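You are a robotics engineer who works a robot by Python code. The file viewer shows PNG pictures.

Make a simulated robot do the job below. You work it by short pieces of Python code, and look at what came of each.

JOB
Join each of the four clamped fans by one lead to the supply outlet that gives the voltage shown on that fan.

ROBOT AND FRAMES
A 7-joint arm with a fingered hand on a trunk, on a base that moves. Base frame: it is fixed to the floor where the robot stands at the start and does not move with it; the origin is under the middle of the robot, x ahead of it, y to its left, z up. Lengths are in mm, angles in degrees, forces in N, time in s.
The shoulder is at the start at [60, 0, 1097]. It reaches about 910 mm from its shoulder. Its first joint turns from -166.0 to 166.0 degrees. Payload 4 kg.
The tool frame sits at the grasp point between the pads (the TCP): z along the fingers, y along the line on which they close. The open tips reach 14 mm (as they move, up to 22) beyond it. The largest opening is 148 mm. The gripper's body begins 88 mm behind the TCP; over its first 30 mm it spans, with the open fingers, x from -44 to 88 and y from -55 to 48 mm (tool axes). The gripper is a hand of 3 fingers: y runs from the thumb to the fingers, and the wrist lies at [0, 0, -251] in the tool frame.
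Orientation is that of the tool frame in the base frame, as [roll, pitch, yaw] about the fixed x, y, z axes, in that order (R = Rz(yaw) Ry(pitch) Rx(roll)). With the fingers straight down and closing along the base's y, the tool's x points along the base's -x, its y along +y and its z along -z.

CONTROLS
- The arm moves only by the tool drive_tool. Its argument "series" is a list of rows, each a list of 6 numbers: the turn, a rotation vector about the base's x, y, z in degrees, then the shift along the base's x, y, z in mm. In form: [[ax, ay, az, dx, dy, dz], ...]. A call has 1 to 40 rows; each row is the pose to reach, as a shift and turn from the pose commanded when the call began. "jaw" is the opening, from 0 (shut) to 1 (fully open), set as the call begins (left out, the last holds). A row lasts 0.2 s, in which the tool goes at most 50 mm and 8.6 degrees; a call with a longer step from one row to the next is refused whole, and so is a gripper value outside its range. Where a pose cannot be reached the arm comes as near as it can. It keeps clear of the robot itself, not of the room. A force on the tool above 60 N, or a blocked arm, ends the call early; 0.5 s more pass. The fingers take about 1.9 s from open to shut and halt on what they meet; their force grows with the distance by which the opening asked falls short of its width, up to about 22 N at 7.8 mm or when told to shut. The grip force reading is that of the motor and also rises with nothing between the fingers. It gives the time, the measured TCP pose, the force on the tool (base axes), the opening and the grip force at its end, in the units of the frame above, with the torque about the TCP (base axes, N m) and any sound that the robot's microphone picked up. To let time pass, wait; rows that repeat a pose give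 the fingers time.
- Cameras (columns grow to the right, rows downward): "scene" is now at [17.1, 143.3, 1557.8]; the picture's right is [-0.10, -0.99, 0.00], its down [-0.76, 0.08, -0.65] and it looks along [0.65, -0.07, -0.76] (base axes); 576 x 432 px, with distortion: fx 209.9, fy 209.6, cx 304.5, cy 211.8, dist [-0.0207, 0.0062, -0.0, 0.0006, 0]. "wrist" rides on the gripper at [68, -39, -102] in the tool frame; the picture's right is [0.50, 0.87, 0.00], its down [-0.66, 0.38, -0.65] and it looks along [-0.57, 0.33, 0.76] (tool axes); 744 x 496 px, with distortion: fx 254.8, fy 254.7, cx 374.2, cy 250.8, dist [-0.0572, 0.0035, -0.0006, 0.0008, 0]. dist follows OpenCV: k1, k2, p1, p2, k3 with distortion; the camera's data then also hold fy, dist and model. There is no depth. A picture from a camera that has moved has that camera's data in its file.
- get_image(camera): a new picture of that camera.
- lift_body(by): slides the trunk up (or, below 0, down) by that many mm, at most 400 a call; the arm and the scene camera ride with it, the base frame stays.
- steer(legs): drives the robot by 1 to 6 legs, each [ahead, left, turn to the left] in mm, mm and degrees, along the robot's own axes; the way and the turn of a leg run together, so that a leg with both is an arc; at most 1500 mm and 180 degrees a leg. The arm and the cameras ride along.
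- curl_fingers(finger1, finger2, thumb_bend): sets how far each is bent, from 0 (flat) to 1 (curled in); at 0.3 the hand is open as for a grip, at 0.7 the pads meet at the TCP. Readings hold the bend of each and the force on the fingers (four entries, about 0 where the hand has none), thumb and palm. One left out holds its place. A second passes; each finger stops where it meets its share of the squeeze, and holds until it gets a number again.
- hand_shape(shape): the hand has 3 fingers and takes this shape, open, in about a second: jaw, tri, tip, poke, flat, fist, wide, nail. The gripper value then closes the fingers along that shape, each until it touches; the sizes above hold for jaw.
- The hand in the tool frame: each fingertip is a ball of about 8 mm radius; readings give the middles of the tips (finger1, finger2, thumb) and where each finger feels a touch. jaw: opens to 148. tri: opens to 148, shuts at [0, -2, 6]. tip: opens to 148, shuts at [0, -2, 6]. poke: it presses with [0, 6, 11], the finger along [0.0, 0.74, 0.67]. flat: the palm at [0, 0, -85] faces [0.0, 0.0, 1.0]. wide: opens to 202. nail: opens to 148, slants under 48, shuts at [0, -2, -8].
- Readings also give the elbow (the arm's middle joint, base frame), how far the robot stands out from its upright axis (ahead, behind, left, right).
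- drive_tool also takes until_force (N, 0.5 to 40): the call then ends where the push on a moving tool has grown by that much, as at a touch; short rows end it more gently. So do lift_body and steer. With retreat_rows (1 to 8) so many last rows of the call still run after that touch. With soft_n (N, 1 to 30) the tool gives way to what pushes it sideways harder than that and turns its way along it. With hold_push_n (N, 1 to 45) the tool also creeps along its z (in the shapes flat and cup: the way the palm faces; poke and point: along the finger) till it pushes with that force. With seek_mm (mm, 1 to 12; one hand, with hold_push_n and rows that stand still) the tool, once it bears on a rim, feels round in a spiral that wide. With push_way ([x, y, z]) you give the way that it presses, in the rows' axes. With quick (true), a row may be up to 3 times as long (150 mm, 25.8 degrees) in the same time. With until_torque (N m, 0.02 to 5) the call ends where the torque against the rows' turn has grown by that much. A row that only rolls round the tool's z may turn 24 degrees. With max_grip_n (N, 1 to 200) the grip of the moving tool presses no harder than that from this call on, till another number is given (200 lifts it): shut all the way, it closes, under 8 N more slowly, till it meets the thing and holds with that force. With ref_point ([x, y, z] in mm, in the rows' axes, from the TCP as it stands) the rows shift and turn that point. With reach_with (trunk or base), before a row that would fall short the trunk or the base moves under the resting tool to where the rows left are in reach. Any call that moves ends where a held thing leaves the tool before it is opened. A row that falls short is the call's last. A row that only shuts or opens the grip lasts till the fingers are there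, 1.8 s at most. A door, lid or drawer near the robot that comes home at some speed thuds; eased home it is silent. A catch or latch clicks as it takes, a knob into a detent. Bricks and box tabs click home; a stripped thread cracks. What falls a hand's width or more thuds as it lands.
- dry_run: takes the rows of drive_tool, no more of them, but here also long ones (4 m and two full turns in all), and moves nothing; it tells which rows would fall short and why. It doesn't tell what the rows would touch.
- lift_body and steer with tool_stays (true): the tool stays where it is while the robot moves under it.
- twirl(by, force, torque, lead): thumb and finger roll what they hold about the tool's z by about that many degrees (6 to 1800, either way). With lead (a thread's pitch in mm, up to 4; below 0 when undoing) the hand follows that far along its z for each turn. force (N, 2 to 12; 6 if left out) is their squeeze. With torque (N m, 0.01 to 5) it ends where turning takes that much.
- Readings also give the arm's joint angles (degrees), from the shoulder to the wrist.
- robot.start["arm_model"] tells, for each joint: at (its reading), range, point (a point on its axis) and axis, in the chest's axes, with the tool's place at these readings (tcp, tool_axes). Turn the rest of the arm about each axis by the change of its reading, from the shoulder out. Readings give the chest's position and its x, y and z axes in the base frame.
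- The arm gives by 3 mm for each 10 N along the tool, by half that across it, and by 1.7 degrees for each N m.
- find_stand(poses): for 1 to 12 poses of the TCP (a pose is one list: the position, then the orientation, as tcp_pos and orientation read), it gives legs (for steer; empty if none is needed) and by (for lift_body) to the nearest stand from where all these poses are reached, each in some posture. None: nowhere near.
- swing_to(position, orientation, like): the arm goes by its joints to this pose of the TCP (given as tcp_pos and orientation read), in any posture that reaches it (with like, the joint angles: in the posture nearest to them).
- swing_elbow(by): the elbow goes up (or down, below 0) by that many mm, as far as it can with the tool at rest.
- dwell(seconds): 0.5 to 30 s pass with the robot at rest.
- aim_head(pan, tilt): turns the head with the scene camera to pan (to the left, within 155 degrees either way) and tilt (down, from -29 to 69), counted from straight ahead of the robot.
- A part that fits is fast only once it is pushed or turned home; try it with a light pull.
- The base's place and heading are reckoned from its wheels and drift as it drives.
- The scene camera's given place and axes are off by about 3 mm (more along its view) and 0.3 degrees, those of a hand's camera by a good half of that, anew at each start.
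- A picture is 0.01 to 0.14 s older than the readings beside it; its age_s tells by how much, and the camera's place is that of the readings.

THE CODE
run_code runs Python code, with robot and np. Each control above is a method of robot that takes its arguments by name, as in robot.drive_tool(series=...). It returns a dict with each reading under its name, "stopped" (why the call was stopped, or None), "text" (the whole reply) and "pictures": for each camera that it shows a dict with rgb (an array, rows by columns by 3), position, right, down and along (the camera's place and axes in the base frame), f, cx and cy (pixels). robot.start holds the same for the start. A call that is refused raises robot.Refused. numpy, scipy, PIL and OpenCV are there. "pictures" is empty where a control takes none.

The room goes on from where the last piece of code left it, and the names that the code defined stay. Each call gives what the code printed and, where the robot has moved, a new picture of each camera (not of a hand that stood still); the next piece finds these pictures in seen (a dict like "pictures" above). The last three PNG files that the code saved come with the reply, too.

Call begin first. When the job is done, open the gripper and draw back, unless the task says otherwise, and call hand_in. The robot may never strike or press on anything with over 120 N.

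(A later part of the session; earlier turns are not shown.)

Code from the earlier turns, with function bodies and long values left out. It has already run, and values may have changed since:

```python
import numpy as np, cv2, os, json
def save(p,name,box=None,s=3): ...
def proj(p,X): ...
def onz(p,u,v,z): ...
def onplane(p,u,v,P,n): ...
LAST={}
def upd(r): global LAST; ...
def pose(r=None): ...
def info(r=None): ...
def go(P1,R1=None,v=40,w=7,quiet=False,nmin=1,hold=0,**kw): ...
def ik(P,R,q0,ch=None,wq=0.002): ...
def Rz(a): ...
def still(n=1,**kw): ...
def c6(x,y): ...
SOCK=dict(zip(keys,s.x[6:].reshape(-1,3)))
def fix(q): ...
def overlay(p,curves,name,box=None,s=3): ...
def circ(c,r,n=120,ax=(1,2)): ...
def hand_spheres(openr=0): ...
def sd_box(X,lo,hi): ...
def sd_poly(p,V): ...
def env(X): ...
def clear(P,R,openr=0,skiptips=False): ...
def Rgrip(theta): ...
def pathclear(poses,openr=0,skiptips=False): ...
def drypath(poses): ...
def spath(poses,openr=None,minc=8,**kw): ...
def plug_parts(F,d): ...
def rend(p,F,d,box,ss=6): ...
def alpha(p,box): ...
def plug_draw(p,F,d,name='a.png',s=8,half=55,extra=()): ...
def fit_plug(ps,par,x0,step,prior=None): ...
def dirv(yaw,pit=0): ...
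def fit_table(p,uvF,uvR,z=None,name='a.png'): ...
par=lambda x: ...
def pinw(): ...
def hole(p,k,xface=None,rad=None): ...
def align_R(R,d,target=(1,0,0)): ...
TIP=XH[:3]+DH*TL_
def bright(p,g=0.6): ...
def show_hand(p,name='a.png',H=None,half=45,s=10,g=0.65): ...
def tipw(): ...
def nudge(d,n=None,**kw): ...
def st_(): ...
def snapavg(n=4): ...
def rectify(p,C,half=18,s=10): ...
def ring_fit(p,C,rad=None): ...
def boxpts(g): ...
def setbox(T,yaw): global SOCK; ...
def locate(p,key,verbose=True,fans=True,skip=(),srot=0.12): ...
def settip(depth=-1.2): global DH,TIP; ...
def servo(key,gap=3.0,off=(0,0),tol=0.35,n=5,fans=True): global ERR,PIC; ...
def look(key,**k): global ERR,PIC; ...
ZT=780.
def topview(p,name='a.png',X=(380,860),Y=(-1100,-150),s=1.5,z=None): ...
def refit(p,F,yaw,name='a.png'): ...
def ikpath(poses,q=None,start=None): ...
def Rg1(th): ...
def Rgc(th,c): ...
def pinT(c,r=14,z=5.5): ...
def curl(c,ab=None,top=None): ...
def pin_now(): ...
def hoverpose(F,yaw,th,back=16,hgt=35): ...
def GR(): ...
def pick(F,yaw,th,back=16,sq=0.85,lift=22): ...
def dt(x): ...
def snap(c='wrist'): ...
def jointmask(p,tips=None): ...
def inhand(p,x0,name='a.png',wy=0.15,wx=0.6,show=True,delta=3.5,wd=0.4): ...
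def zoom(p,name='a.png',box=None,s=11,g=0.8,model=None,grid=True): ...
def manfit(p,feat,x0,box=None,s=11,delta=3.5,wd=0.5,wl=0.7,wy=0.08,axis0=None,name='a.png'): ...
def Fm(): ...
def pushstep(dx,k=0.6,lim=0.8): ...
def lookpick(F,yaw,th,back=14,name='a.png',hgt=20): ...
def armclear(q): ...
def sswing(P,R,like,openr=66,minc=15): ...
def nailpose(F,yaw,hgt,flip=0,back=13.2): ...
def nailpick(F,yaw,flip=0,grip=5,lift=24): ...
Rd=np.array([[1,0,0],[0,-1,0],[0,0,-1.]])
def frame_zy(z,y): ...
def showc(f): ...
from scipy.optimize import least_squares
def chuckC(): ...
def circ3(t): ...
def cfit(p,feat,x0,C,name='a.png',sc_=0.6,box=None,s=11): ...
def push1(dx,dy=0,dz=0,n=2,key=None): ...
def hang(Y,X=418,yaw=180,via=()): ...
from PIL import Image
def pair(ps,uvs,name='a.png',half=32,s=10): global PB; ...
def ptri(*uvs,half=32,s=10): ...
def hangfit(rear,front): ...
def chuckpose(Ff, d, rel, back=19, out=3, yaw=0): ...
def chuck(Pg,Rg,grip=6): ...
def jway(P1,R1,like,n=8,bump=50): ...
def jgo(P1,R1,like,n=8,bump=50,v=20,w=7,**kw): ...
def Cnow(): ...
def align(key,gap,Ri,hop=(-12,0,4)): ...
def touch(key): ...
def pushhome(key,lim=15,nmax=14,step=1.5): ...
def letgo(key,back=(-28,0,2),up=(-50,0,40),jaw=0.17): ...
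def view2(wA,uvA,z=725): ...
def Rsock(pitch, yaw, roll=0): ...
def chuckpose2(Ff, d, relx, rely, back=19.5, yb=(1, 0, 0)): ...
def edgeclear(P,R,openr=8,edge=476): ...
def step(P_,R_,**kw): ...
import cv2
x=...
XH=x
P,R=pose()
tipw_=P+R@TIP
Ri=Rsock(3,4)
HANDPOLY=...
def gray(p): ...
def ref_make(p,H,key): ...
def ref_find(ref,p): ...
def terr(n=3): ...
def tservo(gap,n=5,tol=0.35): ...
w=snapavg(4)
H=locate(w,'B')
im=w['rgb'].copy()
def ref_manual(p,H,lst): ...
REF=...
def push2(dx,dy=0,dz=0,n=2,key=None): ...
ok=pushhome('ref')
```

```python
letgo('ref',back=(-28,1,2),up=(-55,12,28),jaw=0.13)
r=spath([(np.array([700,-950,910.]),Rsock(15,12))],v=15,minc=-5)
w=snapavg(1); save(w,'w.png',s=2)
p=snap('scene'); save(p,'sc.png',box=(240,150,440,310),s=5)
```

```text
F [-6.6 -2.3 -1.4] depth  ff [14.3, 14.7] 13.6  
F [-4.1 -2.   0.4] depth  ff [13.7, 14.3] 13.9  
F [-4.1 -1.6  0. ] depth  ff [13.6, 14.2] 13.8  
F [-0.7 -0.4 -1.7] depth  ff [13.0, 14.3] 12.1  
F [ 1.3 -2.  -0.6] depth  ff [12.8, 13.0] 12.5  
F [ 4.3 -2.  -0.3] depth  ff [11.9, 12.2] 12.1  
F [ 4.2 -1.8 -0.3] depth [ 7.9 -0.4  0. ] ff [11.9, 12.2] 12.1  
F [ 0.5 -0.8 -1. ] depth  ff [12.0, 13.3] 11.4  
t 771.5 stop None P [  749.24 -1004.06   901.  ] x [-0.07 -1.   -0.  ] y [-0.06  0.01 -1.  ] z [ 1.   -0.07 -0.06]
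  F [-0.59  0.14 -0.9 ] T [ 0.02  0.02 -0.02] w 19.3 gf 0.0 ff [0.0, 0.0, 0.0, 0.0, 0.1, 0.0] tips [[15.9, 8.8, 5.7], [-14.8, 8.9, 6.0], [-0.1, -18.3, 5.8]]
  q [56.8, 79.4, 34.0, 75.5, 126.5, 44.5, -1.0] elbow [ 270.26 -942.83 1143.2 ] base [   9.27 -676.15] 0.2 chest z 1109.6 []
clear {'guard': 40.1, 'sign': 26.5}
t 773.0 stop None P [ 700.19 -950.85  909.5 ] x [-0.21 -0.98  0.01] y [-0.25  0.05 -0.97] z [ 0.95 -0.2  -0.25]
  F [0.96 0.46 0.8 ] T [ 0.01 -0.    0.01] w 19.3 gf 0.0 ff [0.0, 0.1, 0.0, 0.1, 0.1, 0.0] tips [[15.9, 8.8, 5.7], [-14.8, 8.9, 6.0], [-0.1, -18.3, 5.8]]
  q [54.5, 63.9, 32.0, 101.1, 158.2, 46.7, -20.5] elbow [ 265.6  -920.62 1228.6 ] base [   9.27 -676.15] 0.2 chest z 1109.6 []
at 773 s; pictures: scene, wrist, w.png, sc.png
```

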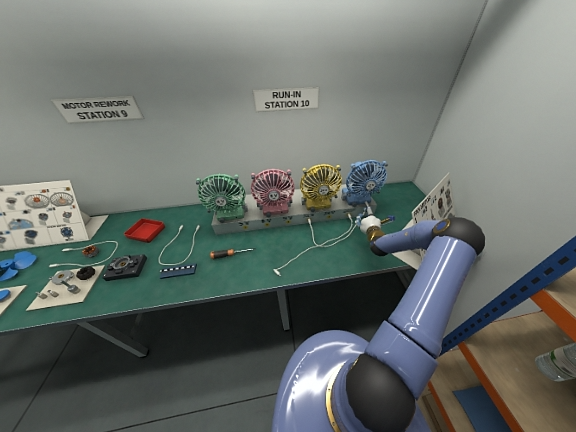

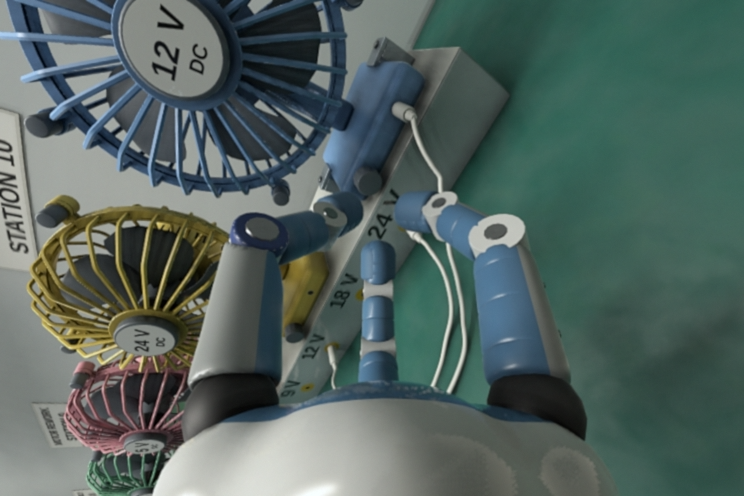

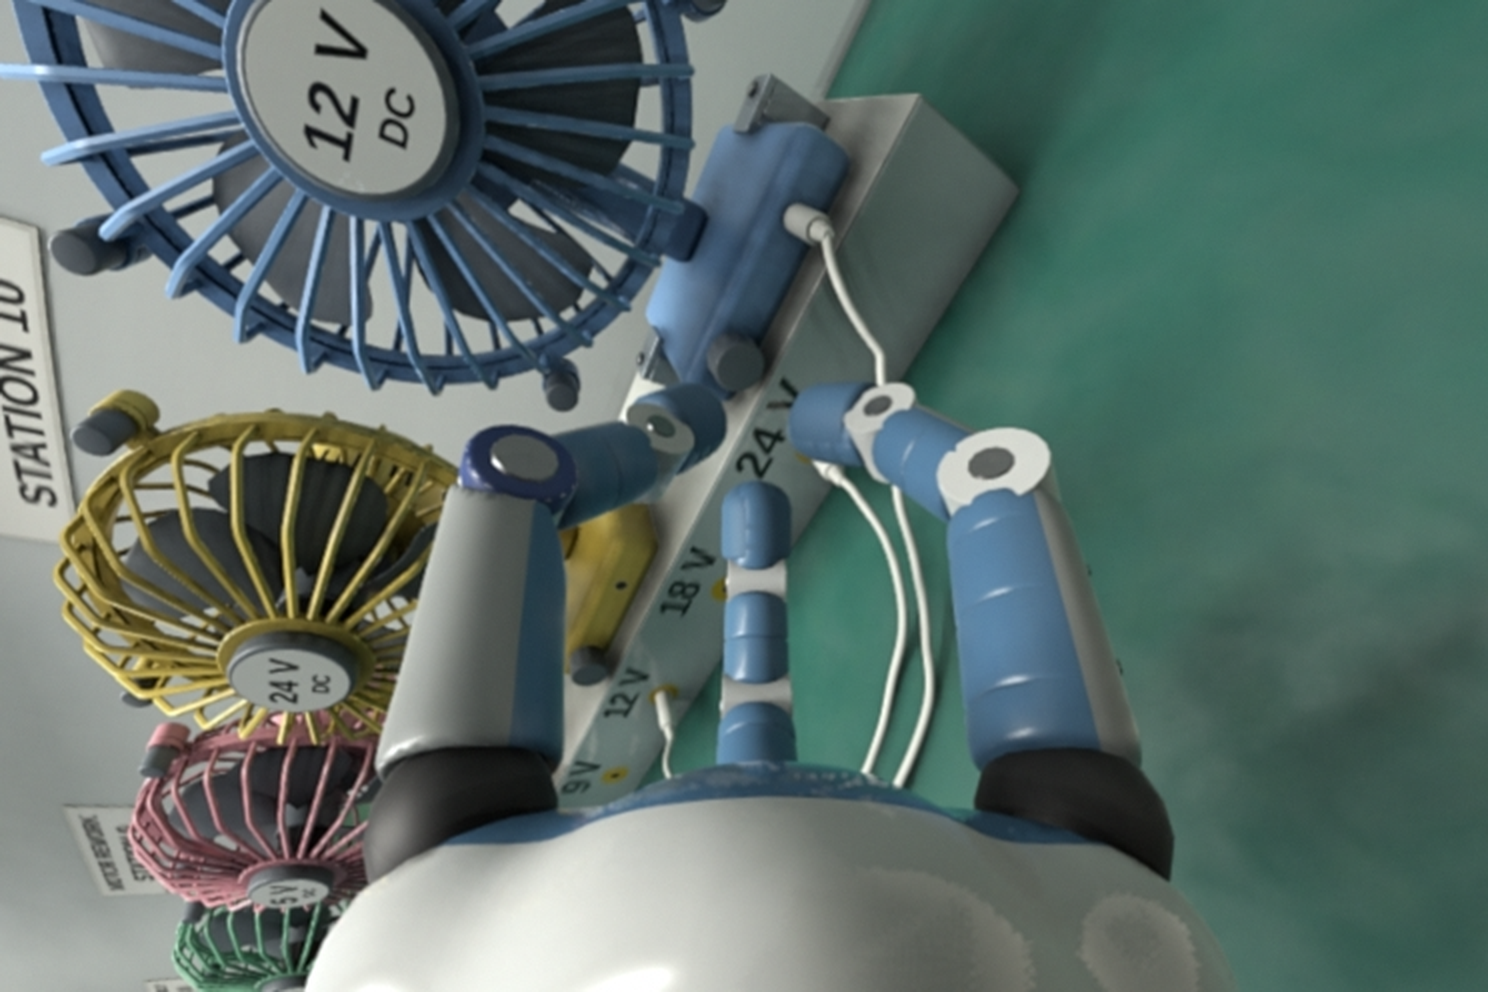

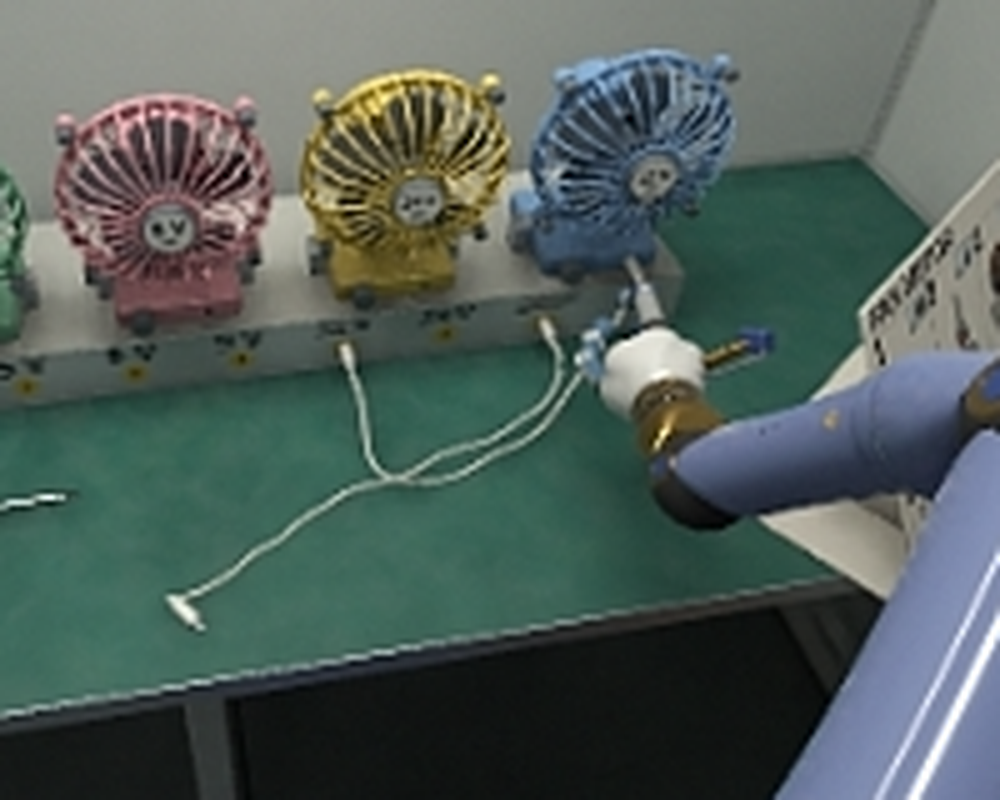

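```python
Fa=onz(p,240+193/5,150+622/5,786); Ra=onz(p,240+175/5,150+600/5,786); ya=np.degrees(np.arctan2(*(Fa-Ra)[1::-1])); print(Fa,Ra,ya)
r=spath([(np.array([660,-850,930.]),Rsock(25,8))],v=20,quiet=True)
jgo([560,-640,900],Rz(90)@Rd,[0,35,0,105,0,40,0],bump=20)
upd(robot.hand_shape(shape='nail')); still(5,jaw=0.5)
P_,R_=nailpose(Fa,ya,60)
r=spath([(P_,R_)],v=15,w=8,openr=40)
w=snapavg(2); save(w,'w.png',s=2)
```

```text
[ 526.99 -513.99  786.  ] [ 551.21 -500.39  786.  ] -150.68144166727666
clear {'sign': 49.4}
clear {}
q [12.4, 37.7, 4.8, 107.5, 77.9, 44.4, 8.3] 
clear {}
q [-12.1, 38.8, -11.7, 95.6, 10.5, 46.9, -4.4] 
clear {'bench': 46.5}
t 789.4 stop None P [ 535.48 -502.26  839.5 ] x [-0.87 -0.49 -0.  ] y [-0.49  0.87  0.01] z [-0.    0.01 -1.  ]
  F [ 0.62 -0.59 -0.4 ] T [-0.03 -0.01  0.  ] w 72.7 gf 0.0 ff [0.0, 0.0, 0.0, 0.0, 0.0, 0.0] tips [[38.3, 21.8, 5.3], [-39.3, 21.5, 5.6], [-0.2, -45.7, 5.9]]
  q [-8.2, 47.1, 16.4, 94.9, -18.1, 40.6, -85.8] elbow [ 331.99 -625.29 1315.4 ] base [   9.27 -676.15] 0.2 chest z 1108.2 []
at 789 s; pictures: scene, wrist, w.png
```

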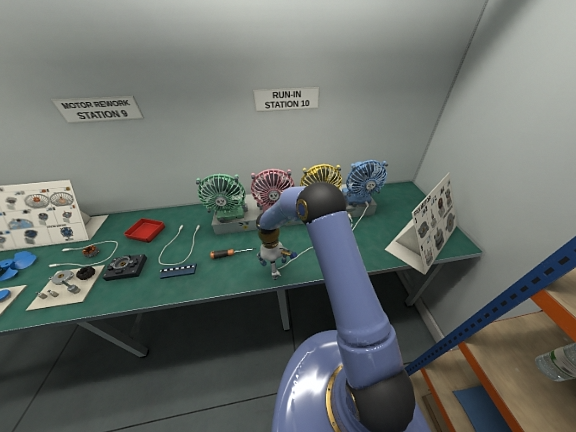

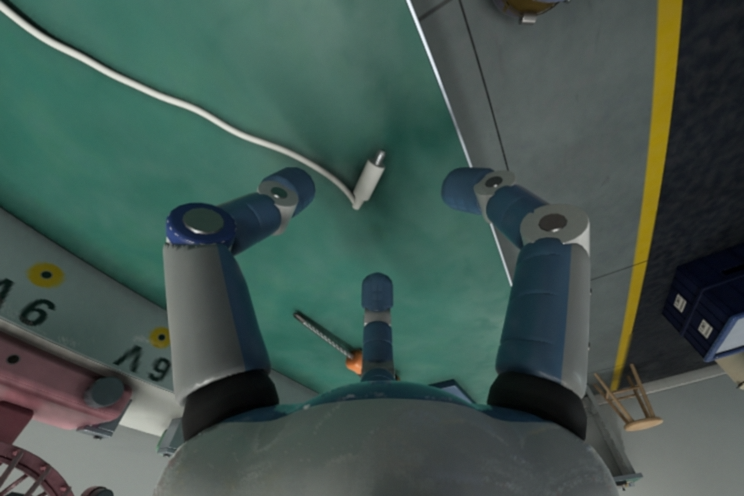

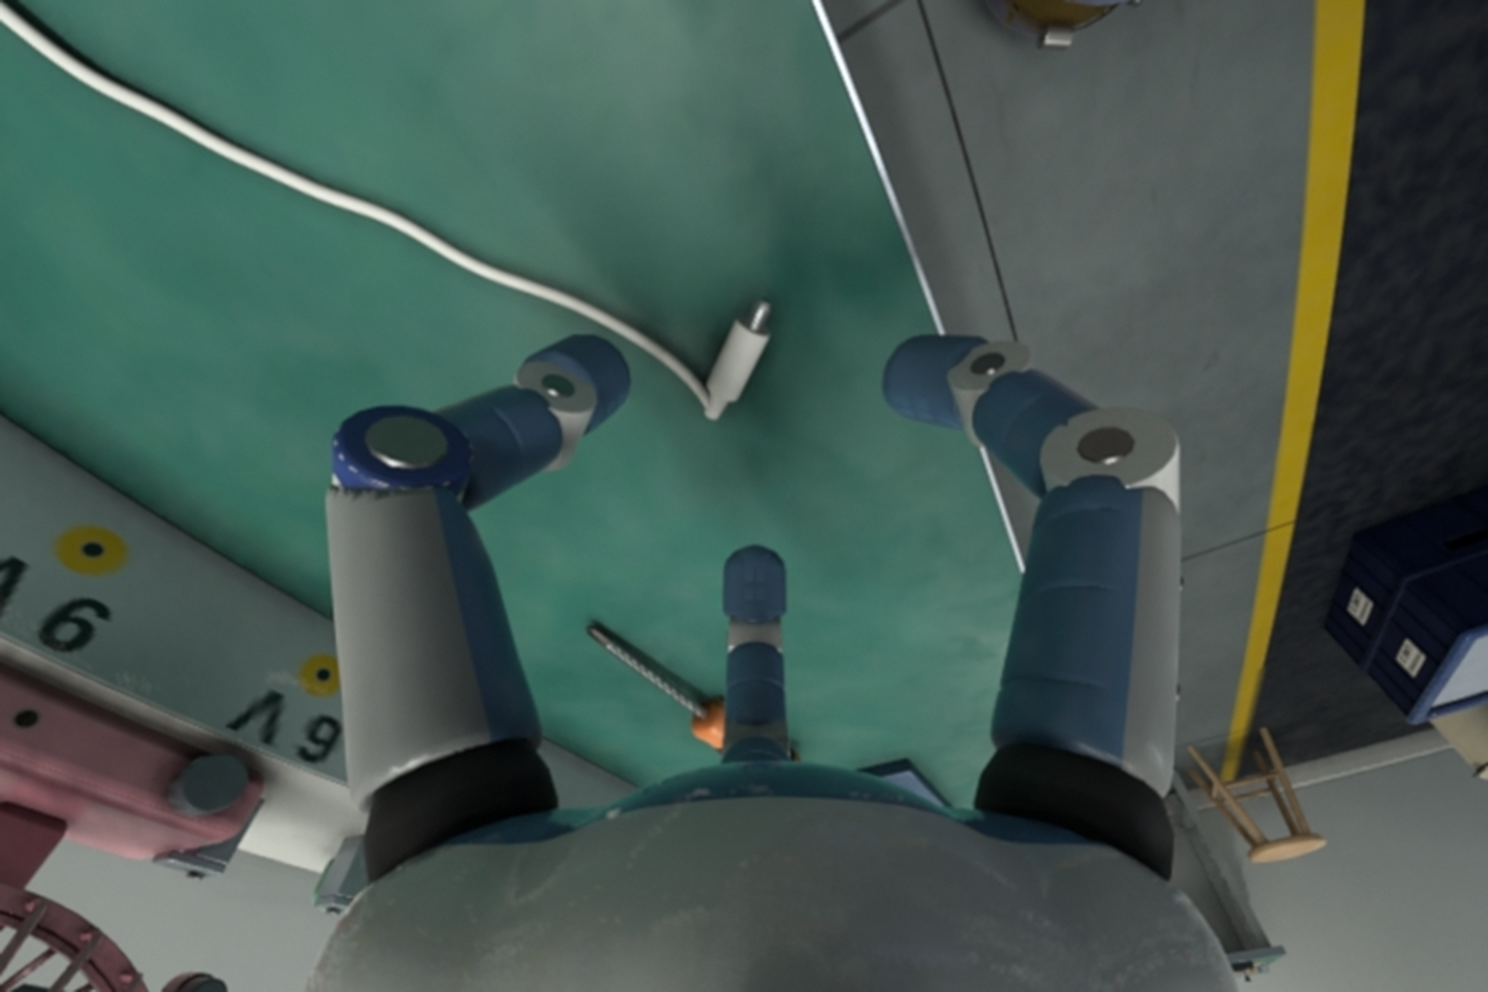

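```python
F,yaw=fit_table(w,(376,166),(361,196),name='a.png')
P_,R_=nailpose(F,yaw,25); go(P_,R_,v=12,quiet=True)
w=snapavg(2); F,yaw=refit(w,F,yaw,name='a.png')
nailpick(F,yaw)
w=snapavg(2); zoom(w,'b.png',box=(320,190,430,290),s=7)
```

```text
plug [ 527.73 -515.61 -146.85] rms 0.207
plug [ 527.86 -516.01 -146.18] 0.23
t 794.8 stop stopped in row 13: the force on the tool changed by as much as was asked; the commanded pose now lies on the row's line, as far along as the tool got P [ 535.4  -503.97  780.6 ] x [-0.83 -0.55 -0.  ] y [-0.55  0.83 -0.  ] z [ 0. -0. -1.]
  F [-0.11  0.26  1.5 ] T [-0.02 -0.03  0.03] w 25.1 gf 0.2 ff [0.4, 0.3, 0.0, 0.1, 0.3, 0.0] tips [[18.2, 10.2, -8.2], [-16.8, 10.0, -8.3], [0.3, -21.5, -7.6]]
  q [-9.2, 54.4, 15.0, 93.6, -21.7, 34.8, -87.5] elbow [ 355.48 -619.43 1276.5 ] base [   9.27 -676.15] 0.2 chest z 1108.2 [('touch', [[16.9, 10.0, -0.9], [-17.4, 10.2, 0.1], [-0.1, -17.0, -2.9]])]
down [ 535.4  -503.97  780.6 ] [0.4, 0.3, 0.0, 0.1, 0.3, 0.0]
t 796.9 stop None P [ 536.07 -503.16  780.  ] x [-0.83 -0.55 -0.  ] y [-0.55  0.83 -0.  ] z [ 0. -0. -1.]
  F [-0.22 -0.78  3.8 ] T [-0.02 -0.01 -0.02] w 16.5 gf 4.9 ff [2.3, 3.5, 0.0, 0.1, 6.1, 0.0] tips [[11.9, 7.2, -9.1], [-12.0, 7.0, -9.1], [-0.3, -16.0, -9.3]]
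  q [-9.3, 54.6, 14.9, 93.5, -21.7, 34.7, -87.5] elbow [ 355.48 -619.43 1276.5 ] base [   9.27 -676.15] 0.2 chest z 1108.2 [('touch', [[11.9, 1.5, -7.8], [-10.3, 1.1, -6.8], [0.0, -12.8, -5.8]])]
t 797.9 stop None P [ 535.77 -503.36  802.7 ] x [-0.83 -0.55 -0.  ] y [-0.55  0.83 -0.  ] z [ 0. -0. -1.]
  F [ 0.32 -0.03 -0.5 ] T [-0.02  0.01  0.02] w 16.1 gf 3.6 ff [1.5, 2.3, 0.0, 0.0, 3.8, 0.0] tips [[13.4, 7.3, -8.8], [-12.0, 7.0, -9.1], [0.2, -17.3, -7.7]]
  q [-8.5, 51.6, 16.0, 94.4, -21.1, 36.9, -87.9] elbow [ 350.2  -623.38 1290.  ] base [   9.27 -676.15] 0.2 chest z 1108.2 [('touch', [[12.6, 1.4, -7.1], [-10.5, 1.3, -8.2], [0.9, -11.0, -7.0]])]
at 798 s; pictures: scene, wrist, a.png, b.png
```

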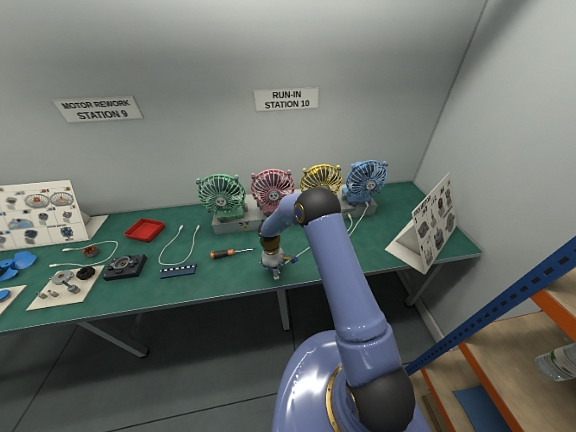

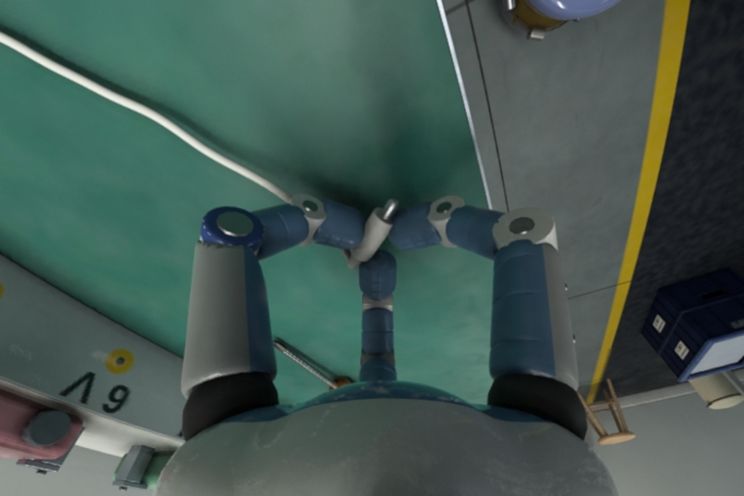

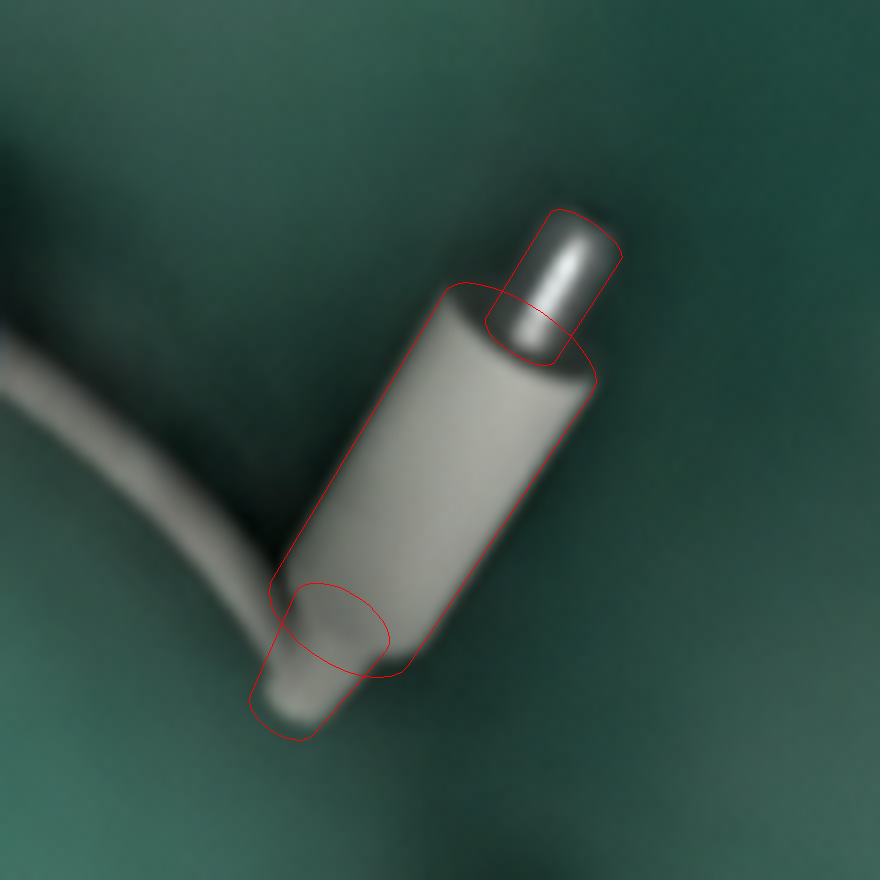

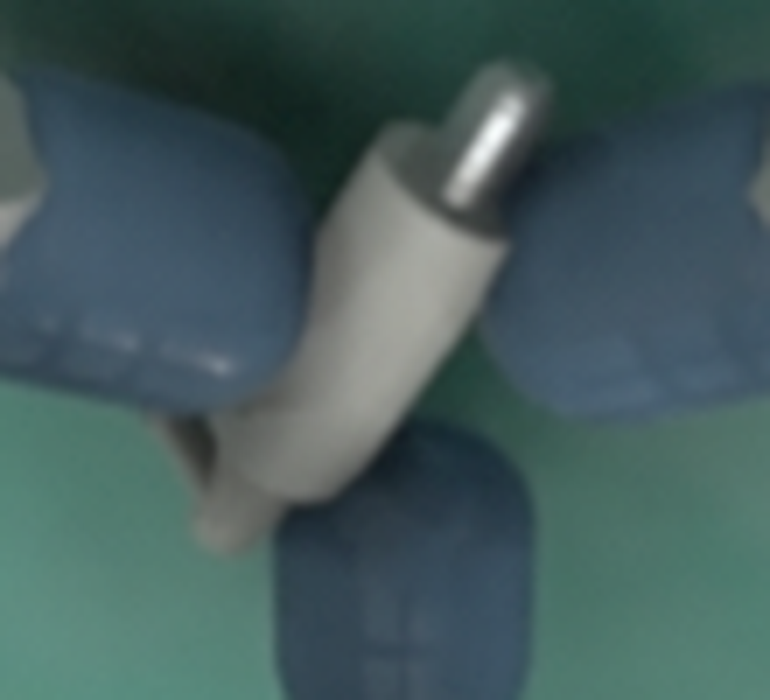

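```python
P,R=pose()
def hang(Y,X=410,yaw=180,via=(),pre=True):
    R_=Rz(yaw)@Rd
    spath(list(via)+([(np.array([470,Y,810.]),R_)] if pre else [])+[(np.array([X,Y,792.]),R_)],v=10,w=5,minc=3,quiet=True)
    go([X,Y,772],R_,v=6,quiet=True); info()
    still(6,jaw=0.3)
    r=go([X+5,Y,850],R_,v=15,quiet=True)
    if r['stopped']: r=go([X+5,Y,850],R_,v=15,quiet=True)
    upd(robot.hand_shape(shape='tip'))
    upd(robot.dwell(seconds=1.0))
    return snapavg(3)
wA=hang(-655,X=408,yaw=175,via=[(np.array([500,-560,850.]),Rz(195)@Rd),(np.array([450,-630,835.]),Rz(178)@Rd)],pre=False)
```

```text
clear {'bench': 18.6}
t 804.5 stop None P [ 408.14 -657.55  771.2 ] x [-1.    0.09  0.01] y [ 0.09  1.   -0.  ] z [-0.01  0.   -1.  ]
  F [-0.03 -0.32 -0.3 ] T [ 0.01 -0.04 -0.01] w 16.1 gf 3.4 ff [1.4, 2.2, 0.0, 0.0, 3.5, 0.0] tips [[13.4, 7.3, -8.8], [-13.1, 6.3, -9.4], [0.2, -17.3, -7.7]]
  q [0.3, 42.1, 3.6, 128.2, -13.9, 10.4, -68.5] elbow [ 319.18 -672.66 1333.7 ] base [   9.27 -676.15] 0.2 chest z 1108.2 [('touch', [[13.0, 0.6, -8.0], [-10.3, 1.0, -9.0], [0.8, -11.4, -7.1]])]
at 812 s; pictures: scene, wrist
```

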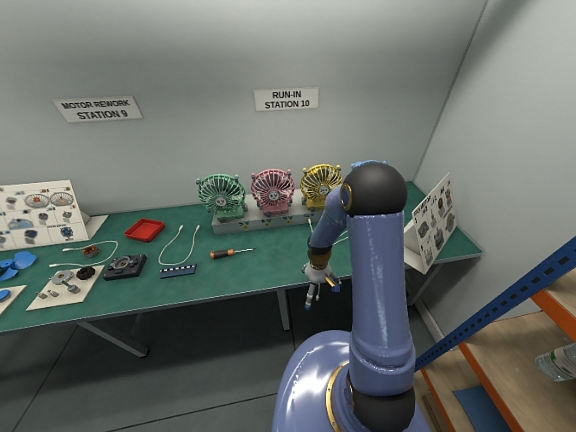

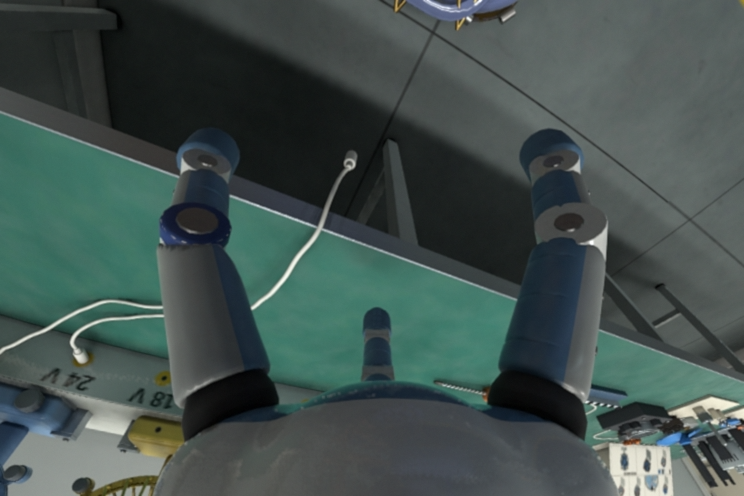

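```python
wB=view2(wA,(350,160),z=705)
```

```text
clear {'bench': 31.7}
at 821 s; pictures: scene, wrist, a.png
```

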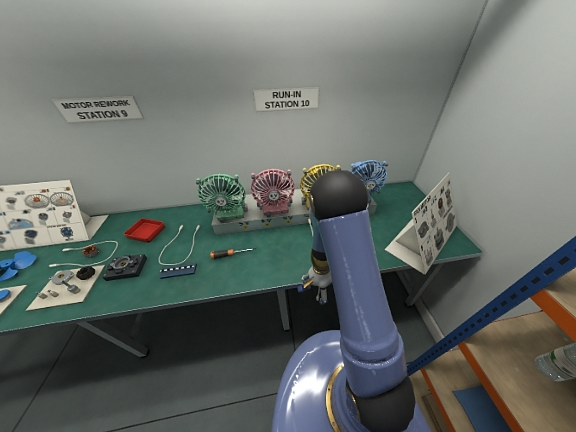

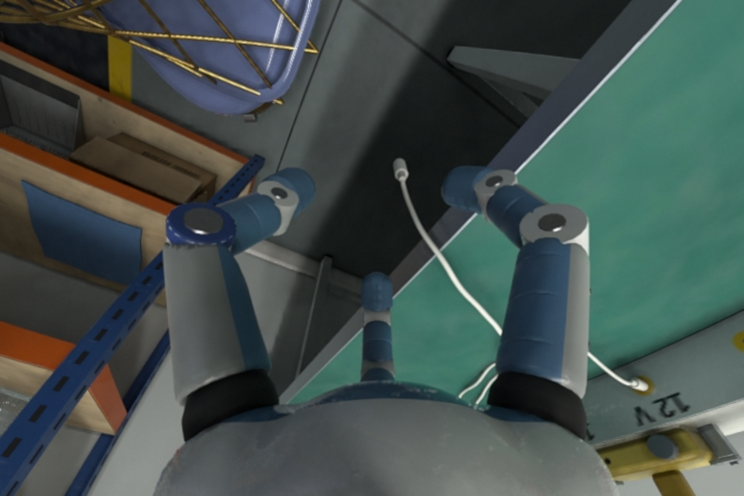

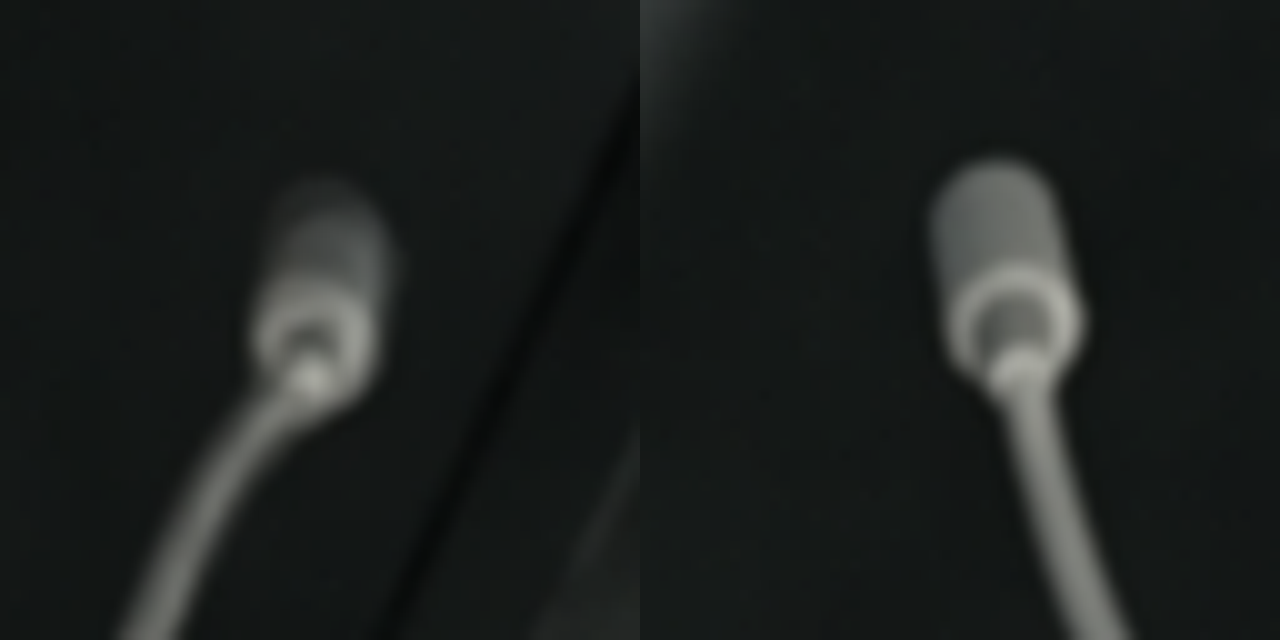

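```python
Ff,d=hangfit([(315,345),(1015,328)],[(335,240),(995,213)])
print('edge',onz(wB,440,254,780),onz(wB,520,169,780))
Pg,Rg=chuckpose2(Ff,d,3,15); print(Pg,Rg[:,2],edgeclear(Pg,Rg,edge=475))
W=[(Pg+np.array([-30,0,110]),Rg),(Pg+np.array([-28,0,0]),Rg),(Pg,Rg)]
ikpath(W); print(drypath(W))
```

```text
rear [ 444.11 -670.73  698.13] [0.27 0.27] [0.86 0.86] L 30.18613831434015 d [ 0.01 -0.01 -1.  ] ang 0.8679231664246293
edge [ 478.42 -681.04  780.  ] [ 476.64 -605.7   780.  ]
[ 442.99 -670.46  696.7 ] [ 0.27 -0.07 -0.96] (9.6, array([-43.,  25., -43.,  10.]))
[ 412.99 -670.46  806.7 ] [ -7.  34.  -3. 141.  18. -11. -13.] 0.0 elbow [ 283. -650. 1367.]
[ 414.99 -670.46  696.7 ] [ -3.  57.   1. 133.  14. -25. -10.] 0.0 elbow [ 367. -659. 1263.]
[ 442.99 -670.46  696.7 ] [ -4.  57.   0. 128.  14. -20. -10.] 0.0 elbow [ 367. -656. 1263.]
every row is in reach
at 824 s; pictures: scene, wrist
```

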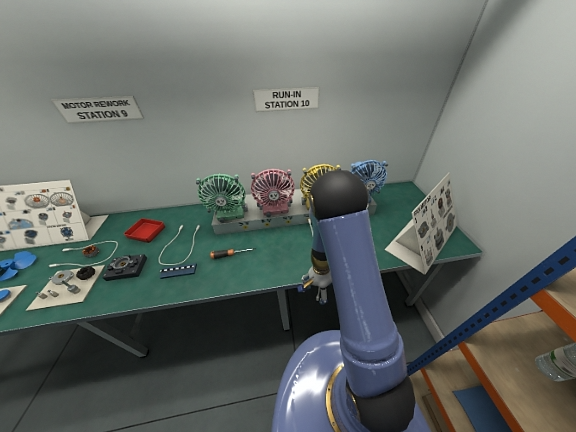

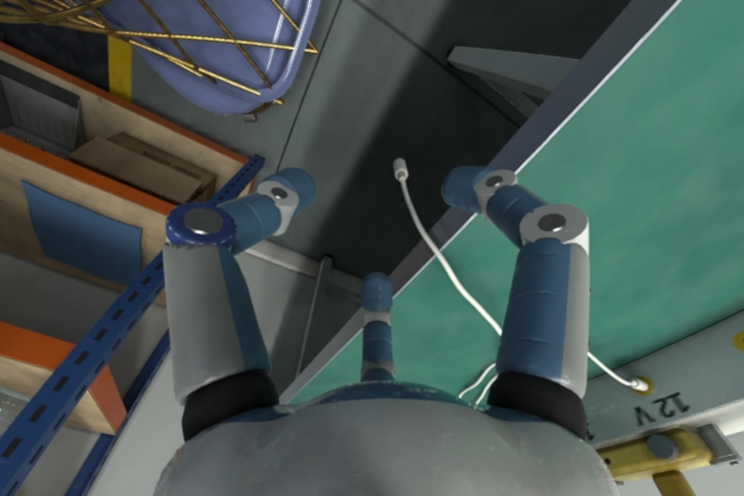

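```python
Pg,Rg=chuckpose2(Ff,d,3,13)
still(4,jaw=0.25)
step(Pg+np.array([-26,0,70]),chuckpose2(Ff,d,2,5)[1],v=10,w=3,until_force=6)
step(Pg+np.array([-25,0,0]),Rg,v=8,w=3,until_force=6)
wC=snapavg(3); pair([wB,wC],[proj(wB,Ff-13*d),proj(wC,Ff-13*d)]); plug_draw(wC,Ff,d,'b.png',s=7,half=50)
```

```text
[ 417.9 -670.   766.3] [ -7.  43.  -5. 131.  21.   1. -17.] elbow [ 319. -646. 1334.] {} 
[ 416.6 -672.2  697.8] [ -2.  56.   2. 131.  18. -22. -15.] elbow [ 368. -668. 1266.] {}
at 835 s; pictures: scene, wrist, a.png, b.png
```

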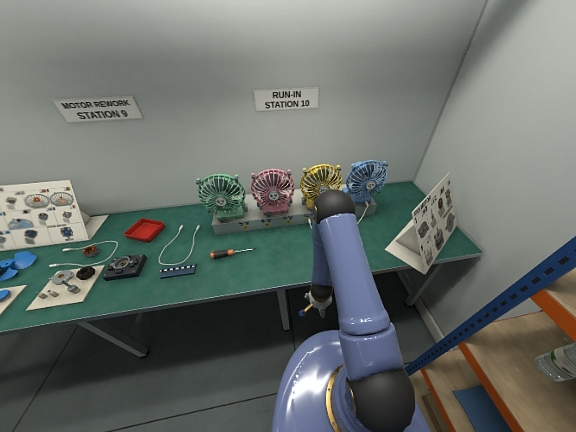

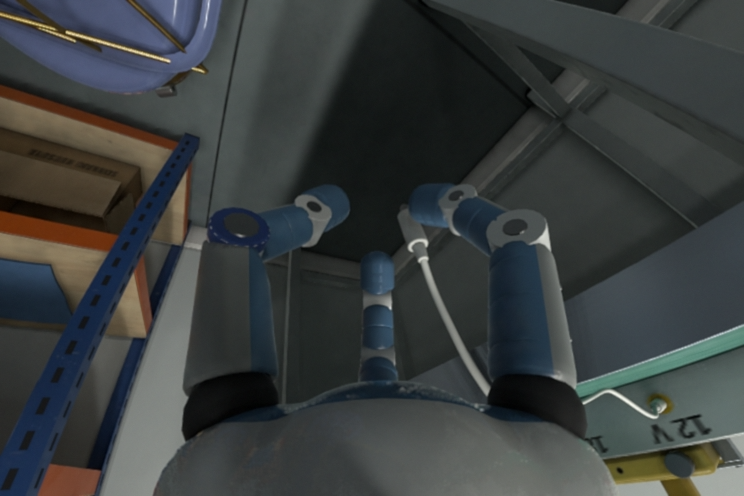

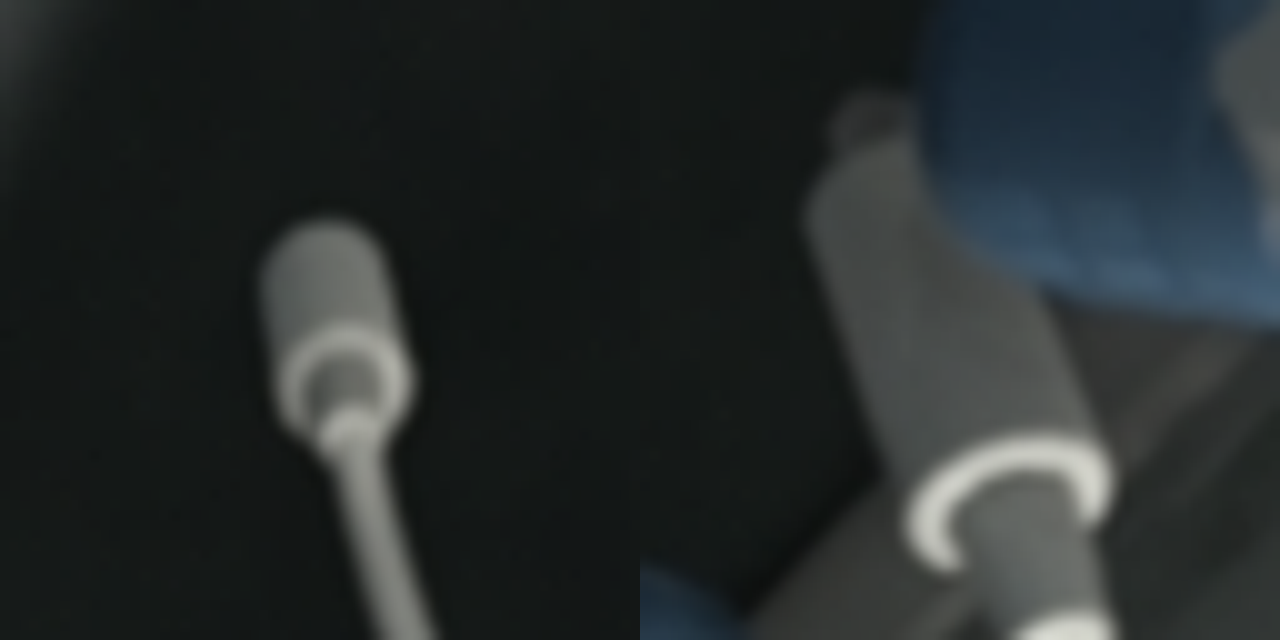

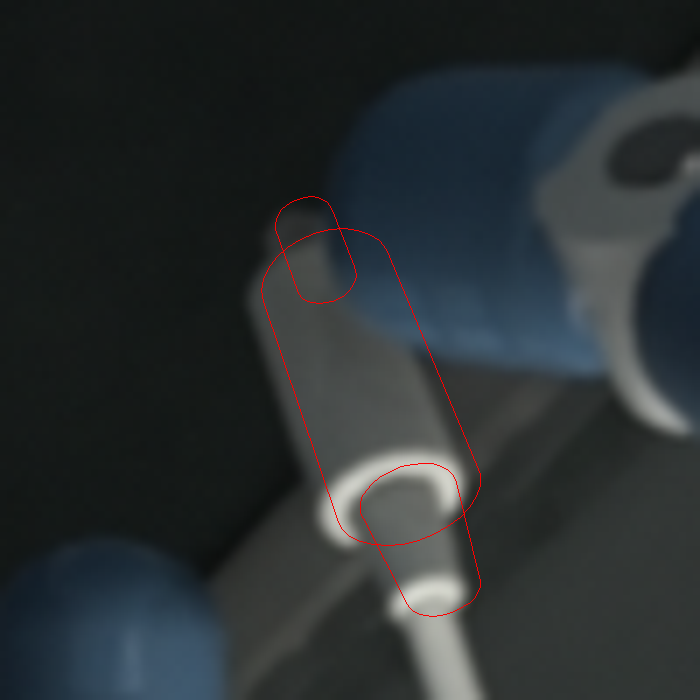

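```python
Ff,d=hangfit([(345,388),(1010,505)],[(325,273),(895,197)])
d=np.array([0,0,-1.]) if abs(d[2])>0.995 else d
Pg2,_=chuckpose2(Ff,d,3,13,back=19); print(Pg,Pg2)
def slidein(Pg,Rg,Ff,d):
    step(Pg,Rg,v=3,until_force=4)
    P,R=pose(); e=R.T@(Ff-19*d-P)-np.array([0,-0.3,5.5]); print('off',e.round(1))
    if np.linalg.norm(e)>1.5: nudge(R@e,n=2); P,R=pose(); print('off',(R.T@(Ff-19*d-P)-np.array([0,-0.3,5.5])).round(1))
    upd(robot.dwell(seconds=0.7))
    wD=snapavg(2); zoom(wD,'b.png')
    still(8,jaw=0,max_grip_n=6); info(); print(Cnow())
    w1=snapavg(2); zoom(w1,'a.png'); return w1
w1=slidein(Pg2,Rg,Ff,d)
```

```text
rear [ 444.18 -671.58  697.55] [0.7 0.7] [0.98 0.98] L 25.288843722166167 d [-0.03  0.03 -1.  ] ang 2.216563575720371
[ 443.17 -670.46  696.74] [ 442.47 -670.62  695.69]
[ 443.5 -669.   696.1] [ -2.  57.   2. 127.  18. -18. -16.] elbow [ 368. -664. 1262.] {} 
off [-1.5 -1.2  0.3]
off [-1.8  0.9 -0.8]
t 845.3 stop None P [ 441.75 -668.73  694.6 ] x [ 0.    1.   -0.06] y [0.97 0.01 0.24] z [ 0.24 -0.06 -0.97]
  F [0.71 0.13 0.2 ] T [-0.01  0.   -0.02] w 8.6 gf 6.3 ff [5.0, 4.8, 0.0, 0.1, 4.5, 0.0] tips [[8.6, 5.3, 5.6], [-13.2, 7.1, 5.6], [-0.4, -9.9, 5.5]]
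  q [-1.8, 56.8, 1.8, 127.0, 18.3, -18.3, -15.8] elbow [ 367.25 -661.42 1262.2 ] base [   9.27 -676.15] 0.2 chest z 1108.2 [('touch', [[3.4, 3.4, 6.2], [-7.9, 4.1, 5.1], [-1.3, -3.9, 6.2]])]
[-2.67  1.71  5.57]
at 845 s; pictures: scene, wrist, b.png, a.png
```

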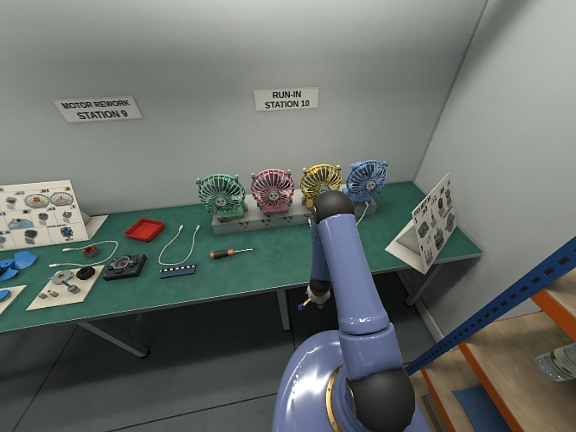

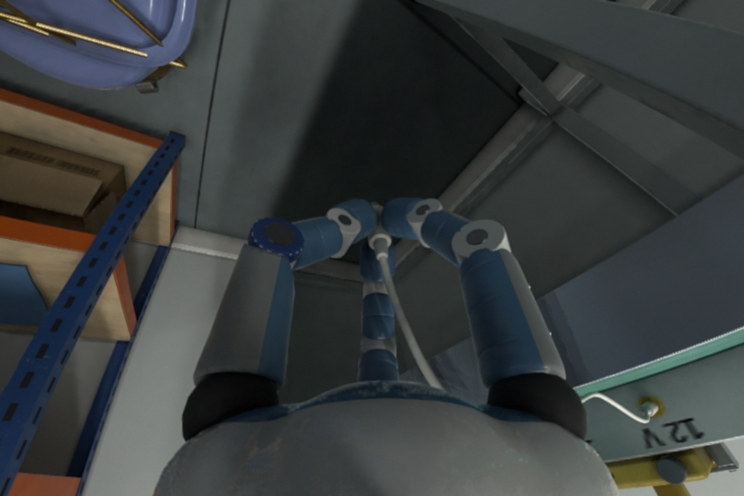

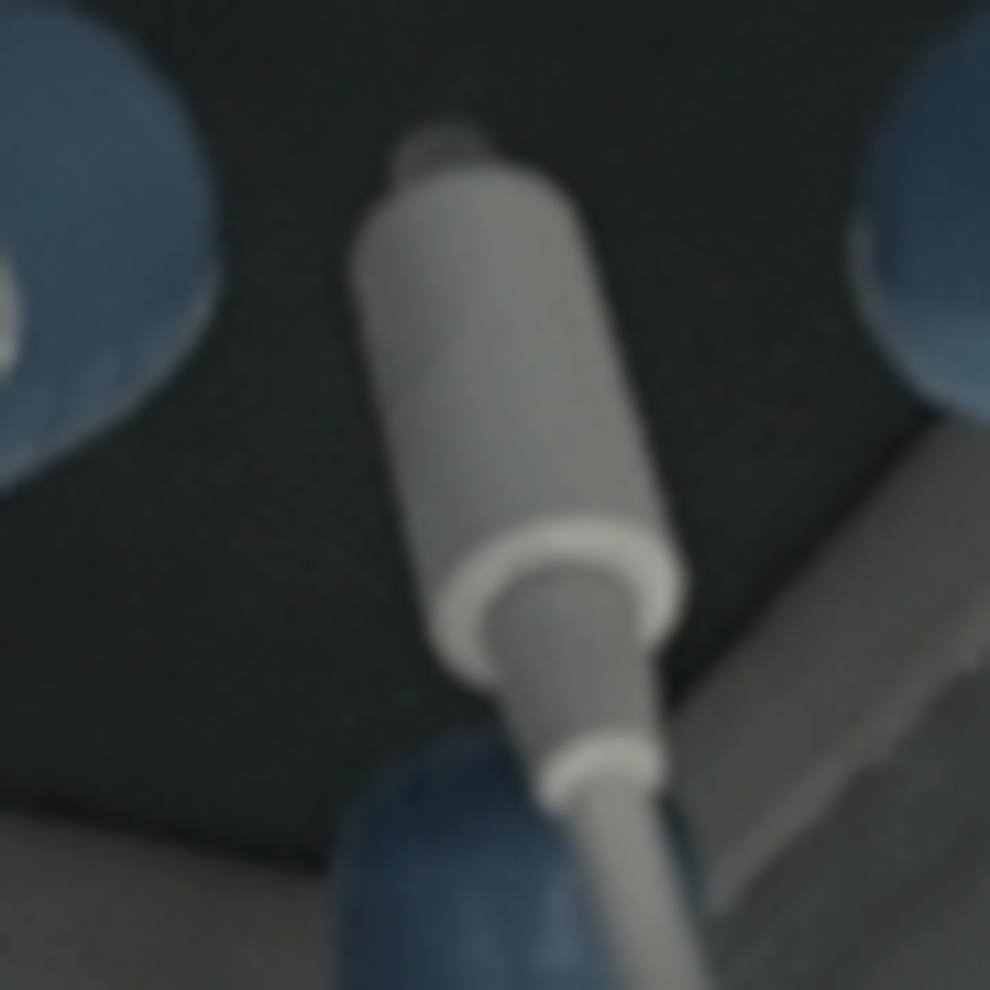

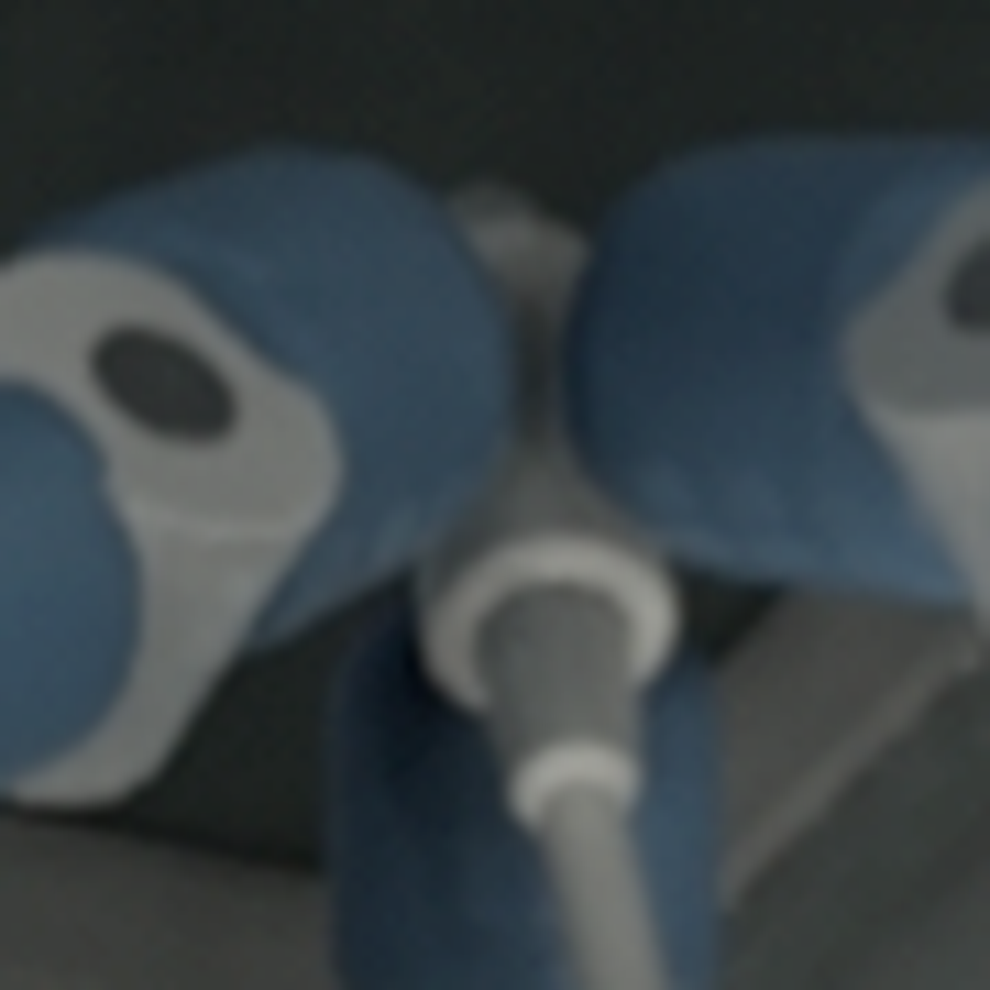

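```python
x=cfit(w1,{'front':[(470,220),(520,213),(560,228),(588,255)],'rear':[(423,640),(440,685),(480,712),(680,610),(665,650),(560,535),(480,560),(635,555)],'relc':[(576,792)],'nose':[(450,200),(485,182),(520,195)]},[-2,0,23,5,0],Cnow(),name='a.png')
XH=x; settip(0)
P,R=pose()
step(P+np.array([-14,0,8]),R,v=8)
step(np.array([432,-675,790.]),chuckpose2(Ff,d,2,4)[1],v=12)
step(np.array([465,-690,870.]),Rz(90)@Rd,v=12,w=4)
Ri=Rsock(5,0); Pi=SOCK['Y']-np.array([5,0,0])-Ri@TIP
for q0 in ([13,60,0,90,160,50,0],[35,70,30,85,150,50,-20],[50,85,55,90,-10,-50,120]):
    for dx in (-100,0):
        q,e,pp=ik(Pi+np.array([dx,0,-dx*0.3]),Ri,np.array(q0,float)); print(q.round(),round(e,2),np.round(pp[3]),armclear(q)[0])
```

```text
fit [-2.12 -0.37 23.41  6.86  0.88] sd [0.33 0.25 0.64 0.41 0.38] rms 0.69 axis res [0.28 0.07] world d [ 0.12 -0.05 -0.99]
[ 429.8 -669.8  702.3] [ -1.  55.   2. 130.  18. -20. -15.] elbow [ 364. -667. 1273.] {} 
[ 431.5 -675.7  790.7] [ -9.  39.  -8. 128.  19.   9. -16.] elbow [ 305. -642. 1345.] {} 
[ 463.2 -690.7  869.9] [-11.  31. -16. 120.  16.  31. -16.] elbow [ 270. -646. 1378.] {} 
[ 19.  61.   2. 111. 162.  77.   1.] 0.0 [ 362. -777. 1239.] {}
[ 16.  72.   3.  85. 163.  62.   3.] 0.0 [ 385. -766. 1177.] {}
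[ 44.  68.  30. 111. 153.  67. -22.] 0.0 [ 313. -885. 1207.] {}
[ 35.  78.  31.  85. 153.  54. -19.] 0.0 [ 351. -855. 1149.] {}
[ 65.  87.  56. 111. -32. -53. 128.] 0.0 [ 238. -967. 1106.] {}
[ 51.  93.  58.  85. -34. -43. 135.] 0.0 [ 299. -918. 1069.] {}
at 850 s; pictures: scene, wrist, a.png
```

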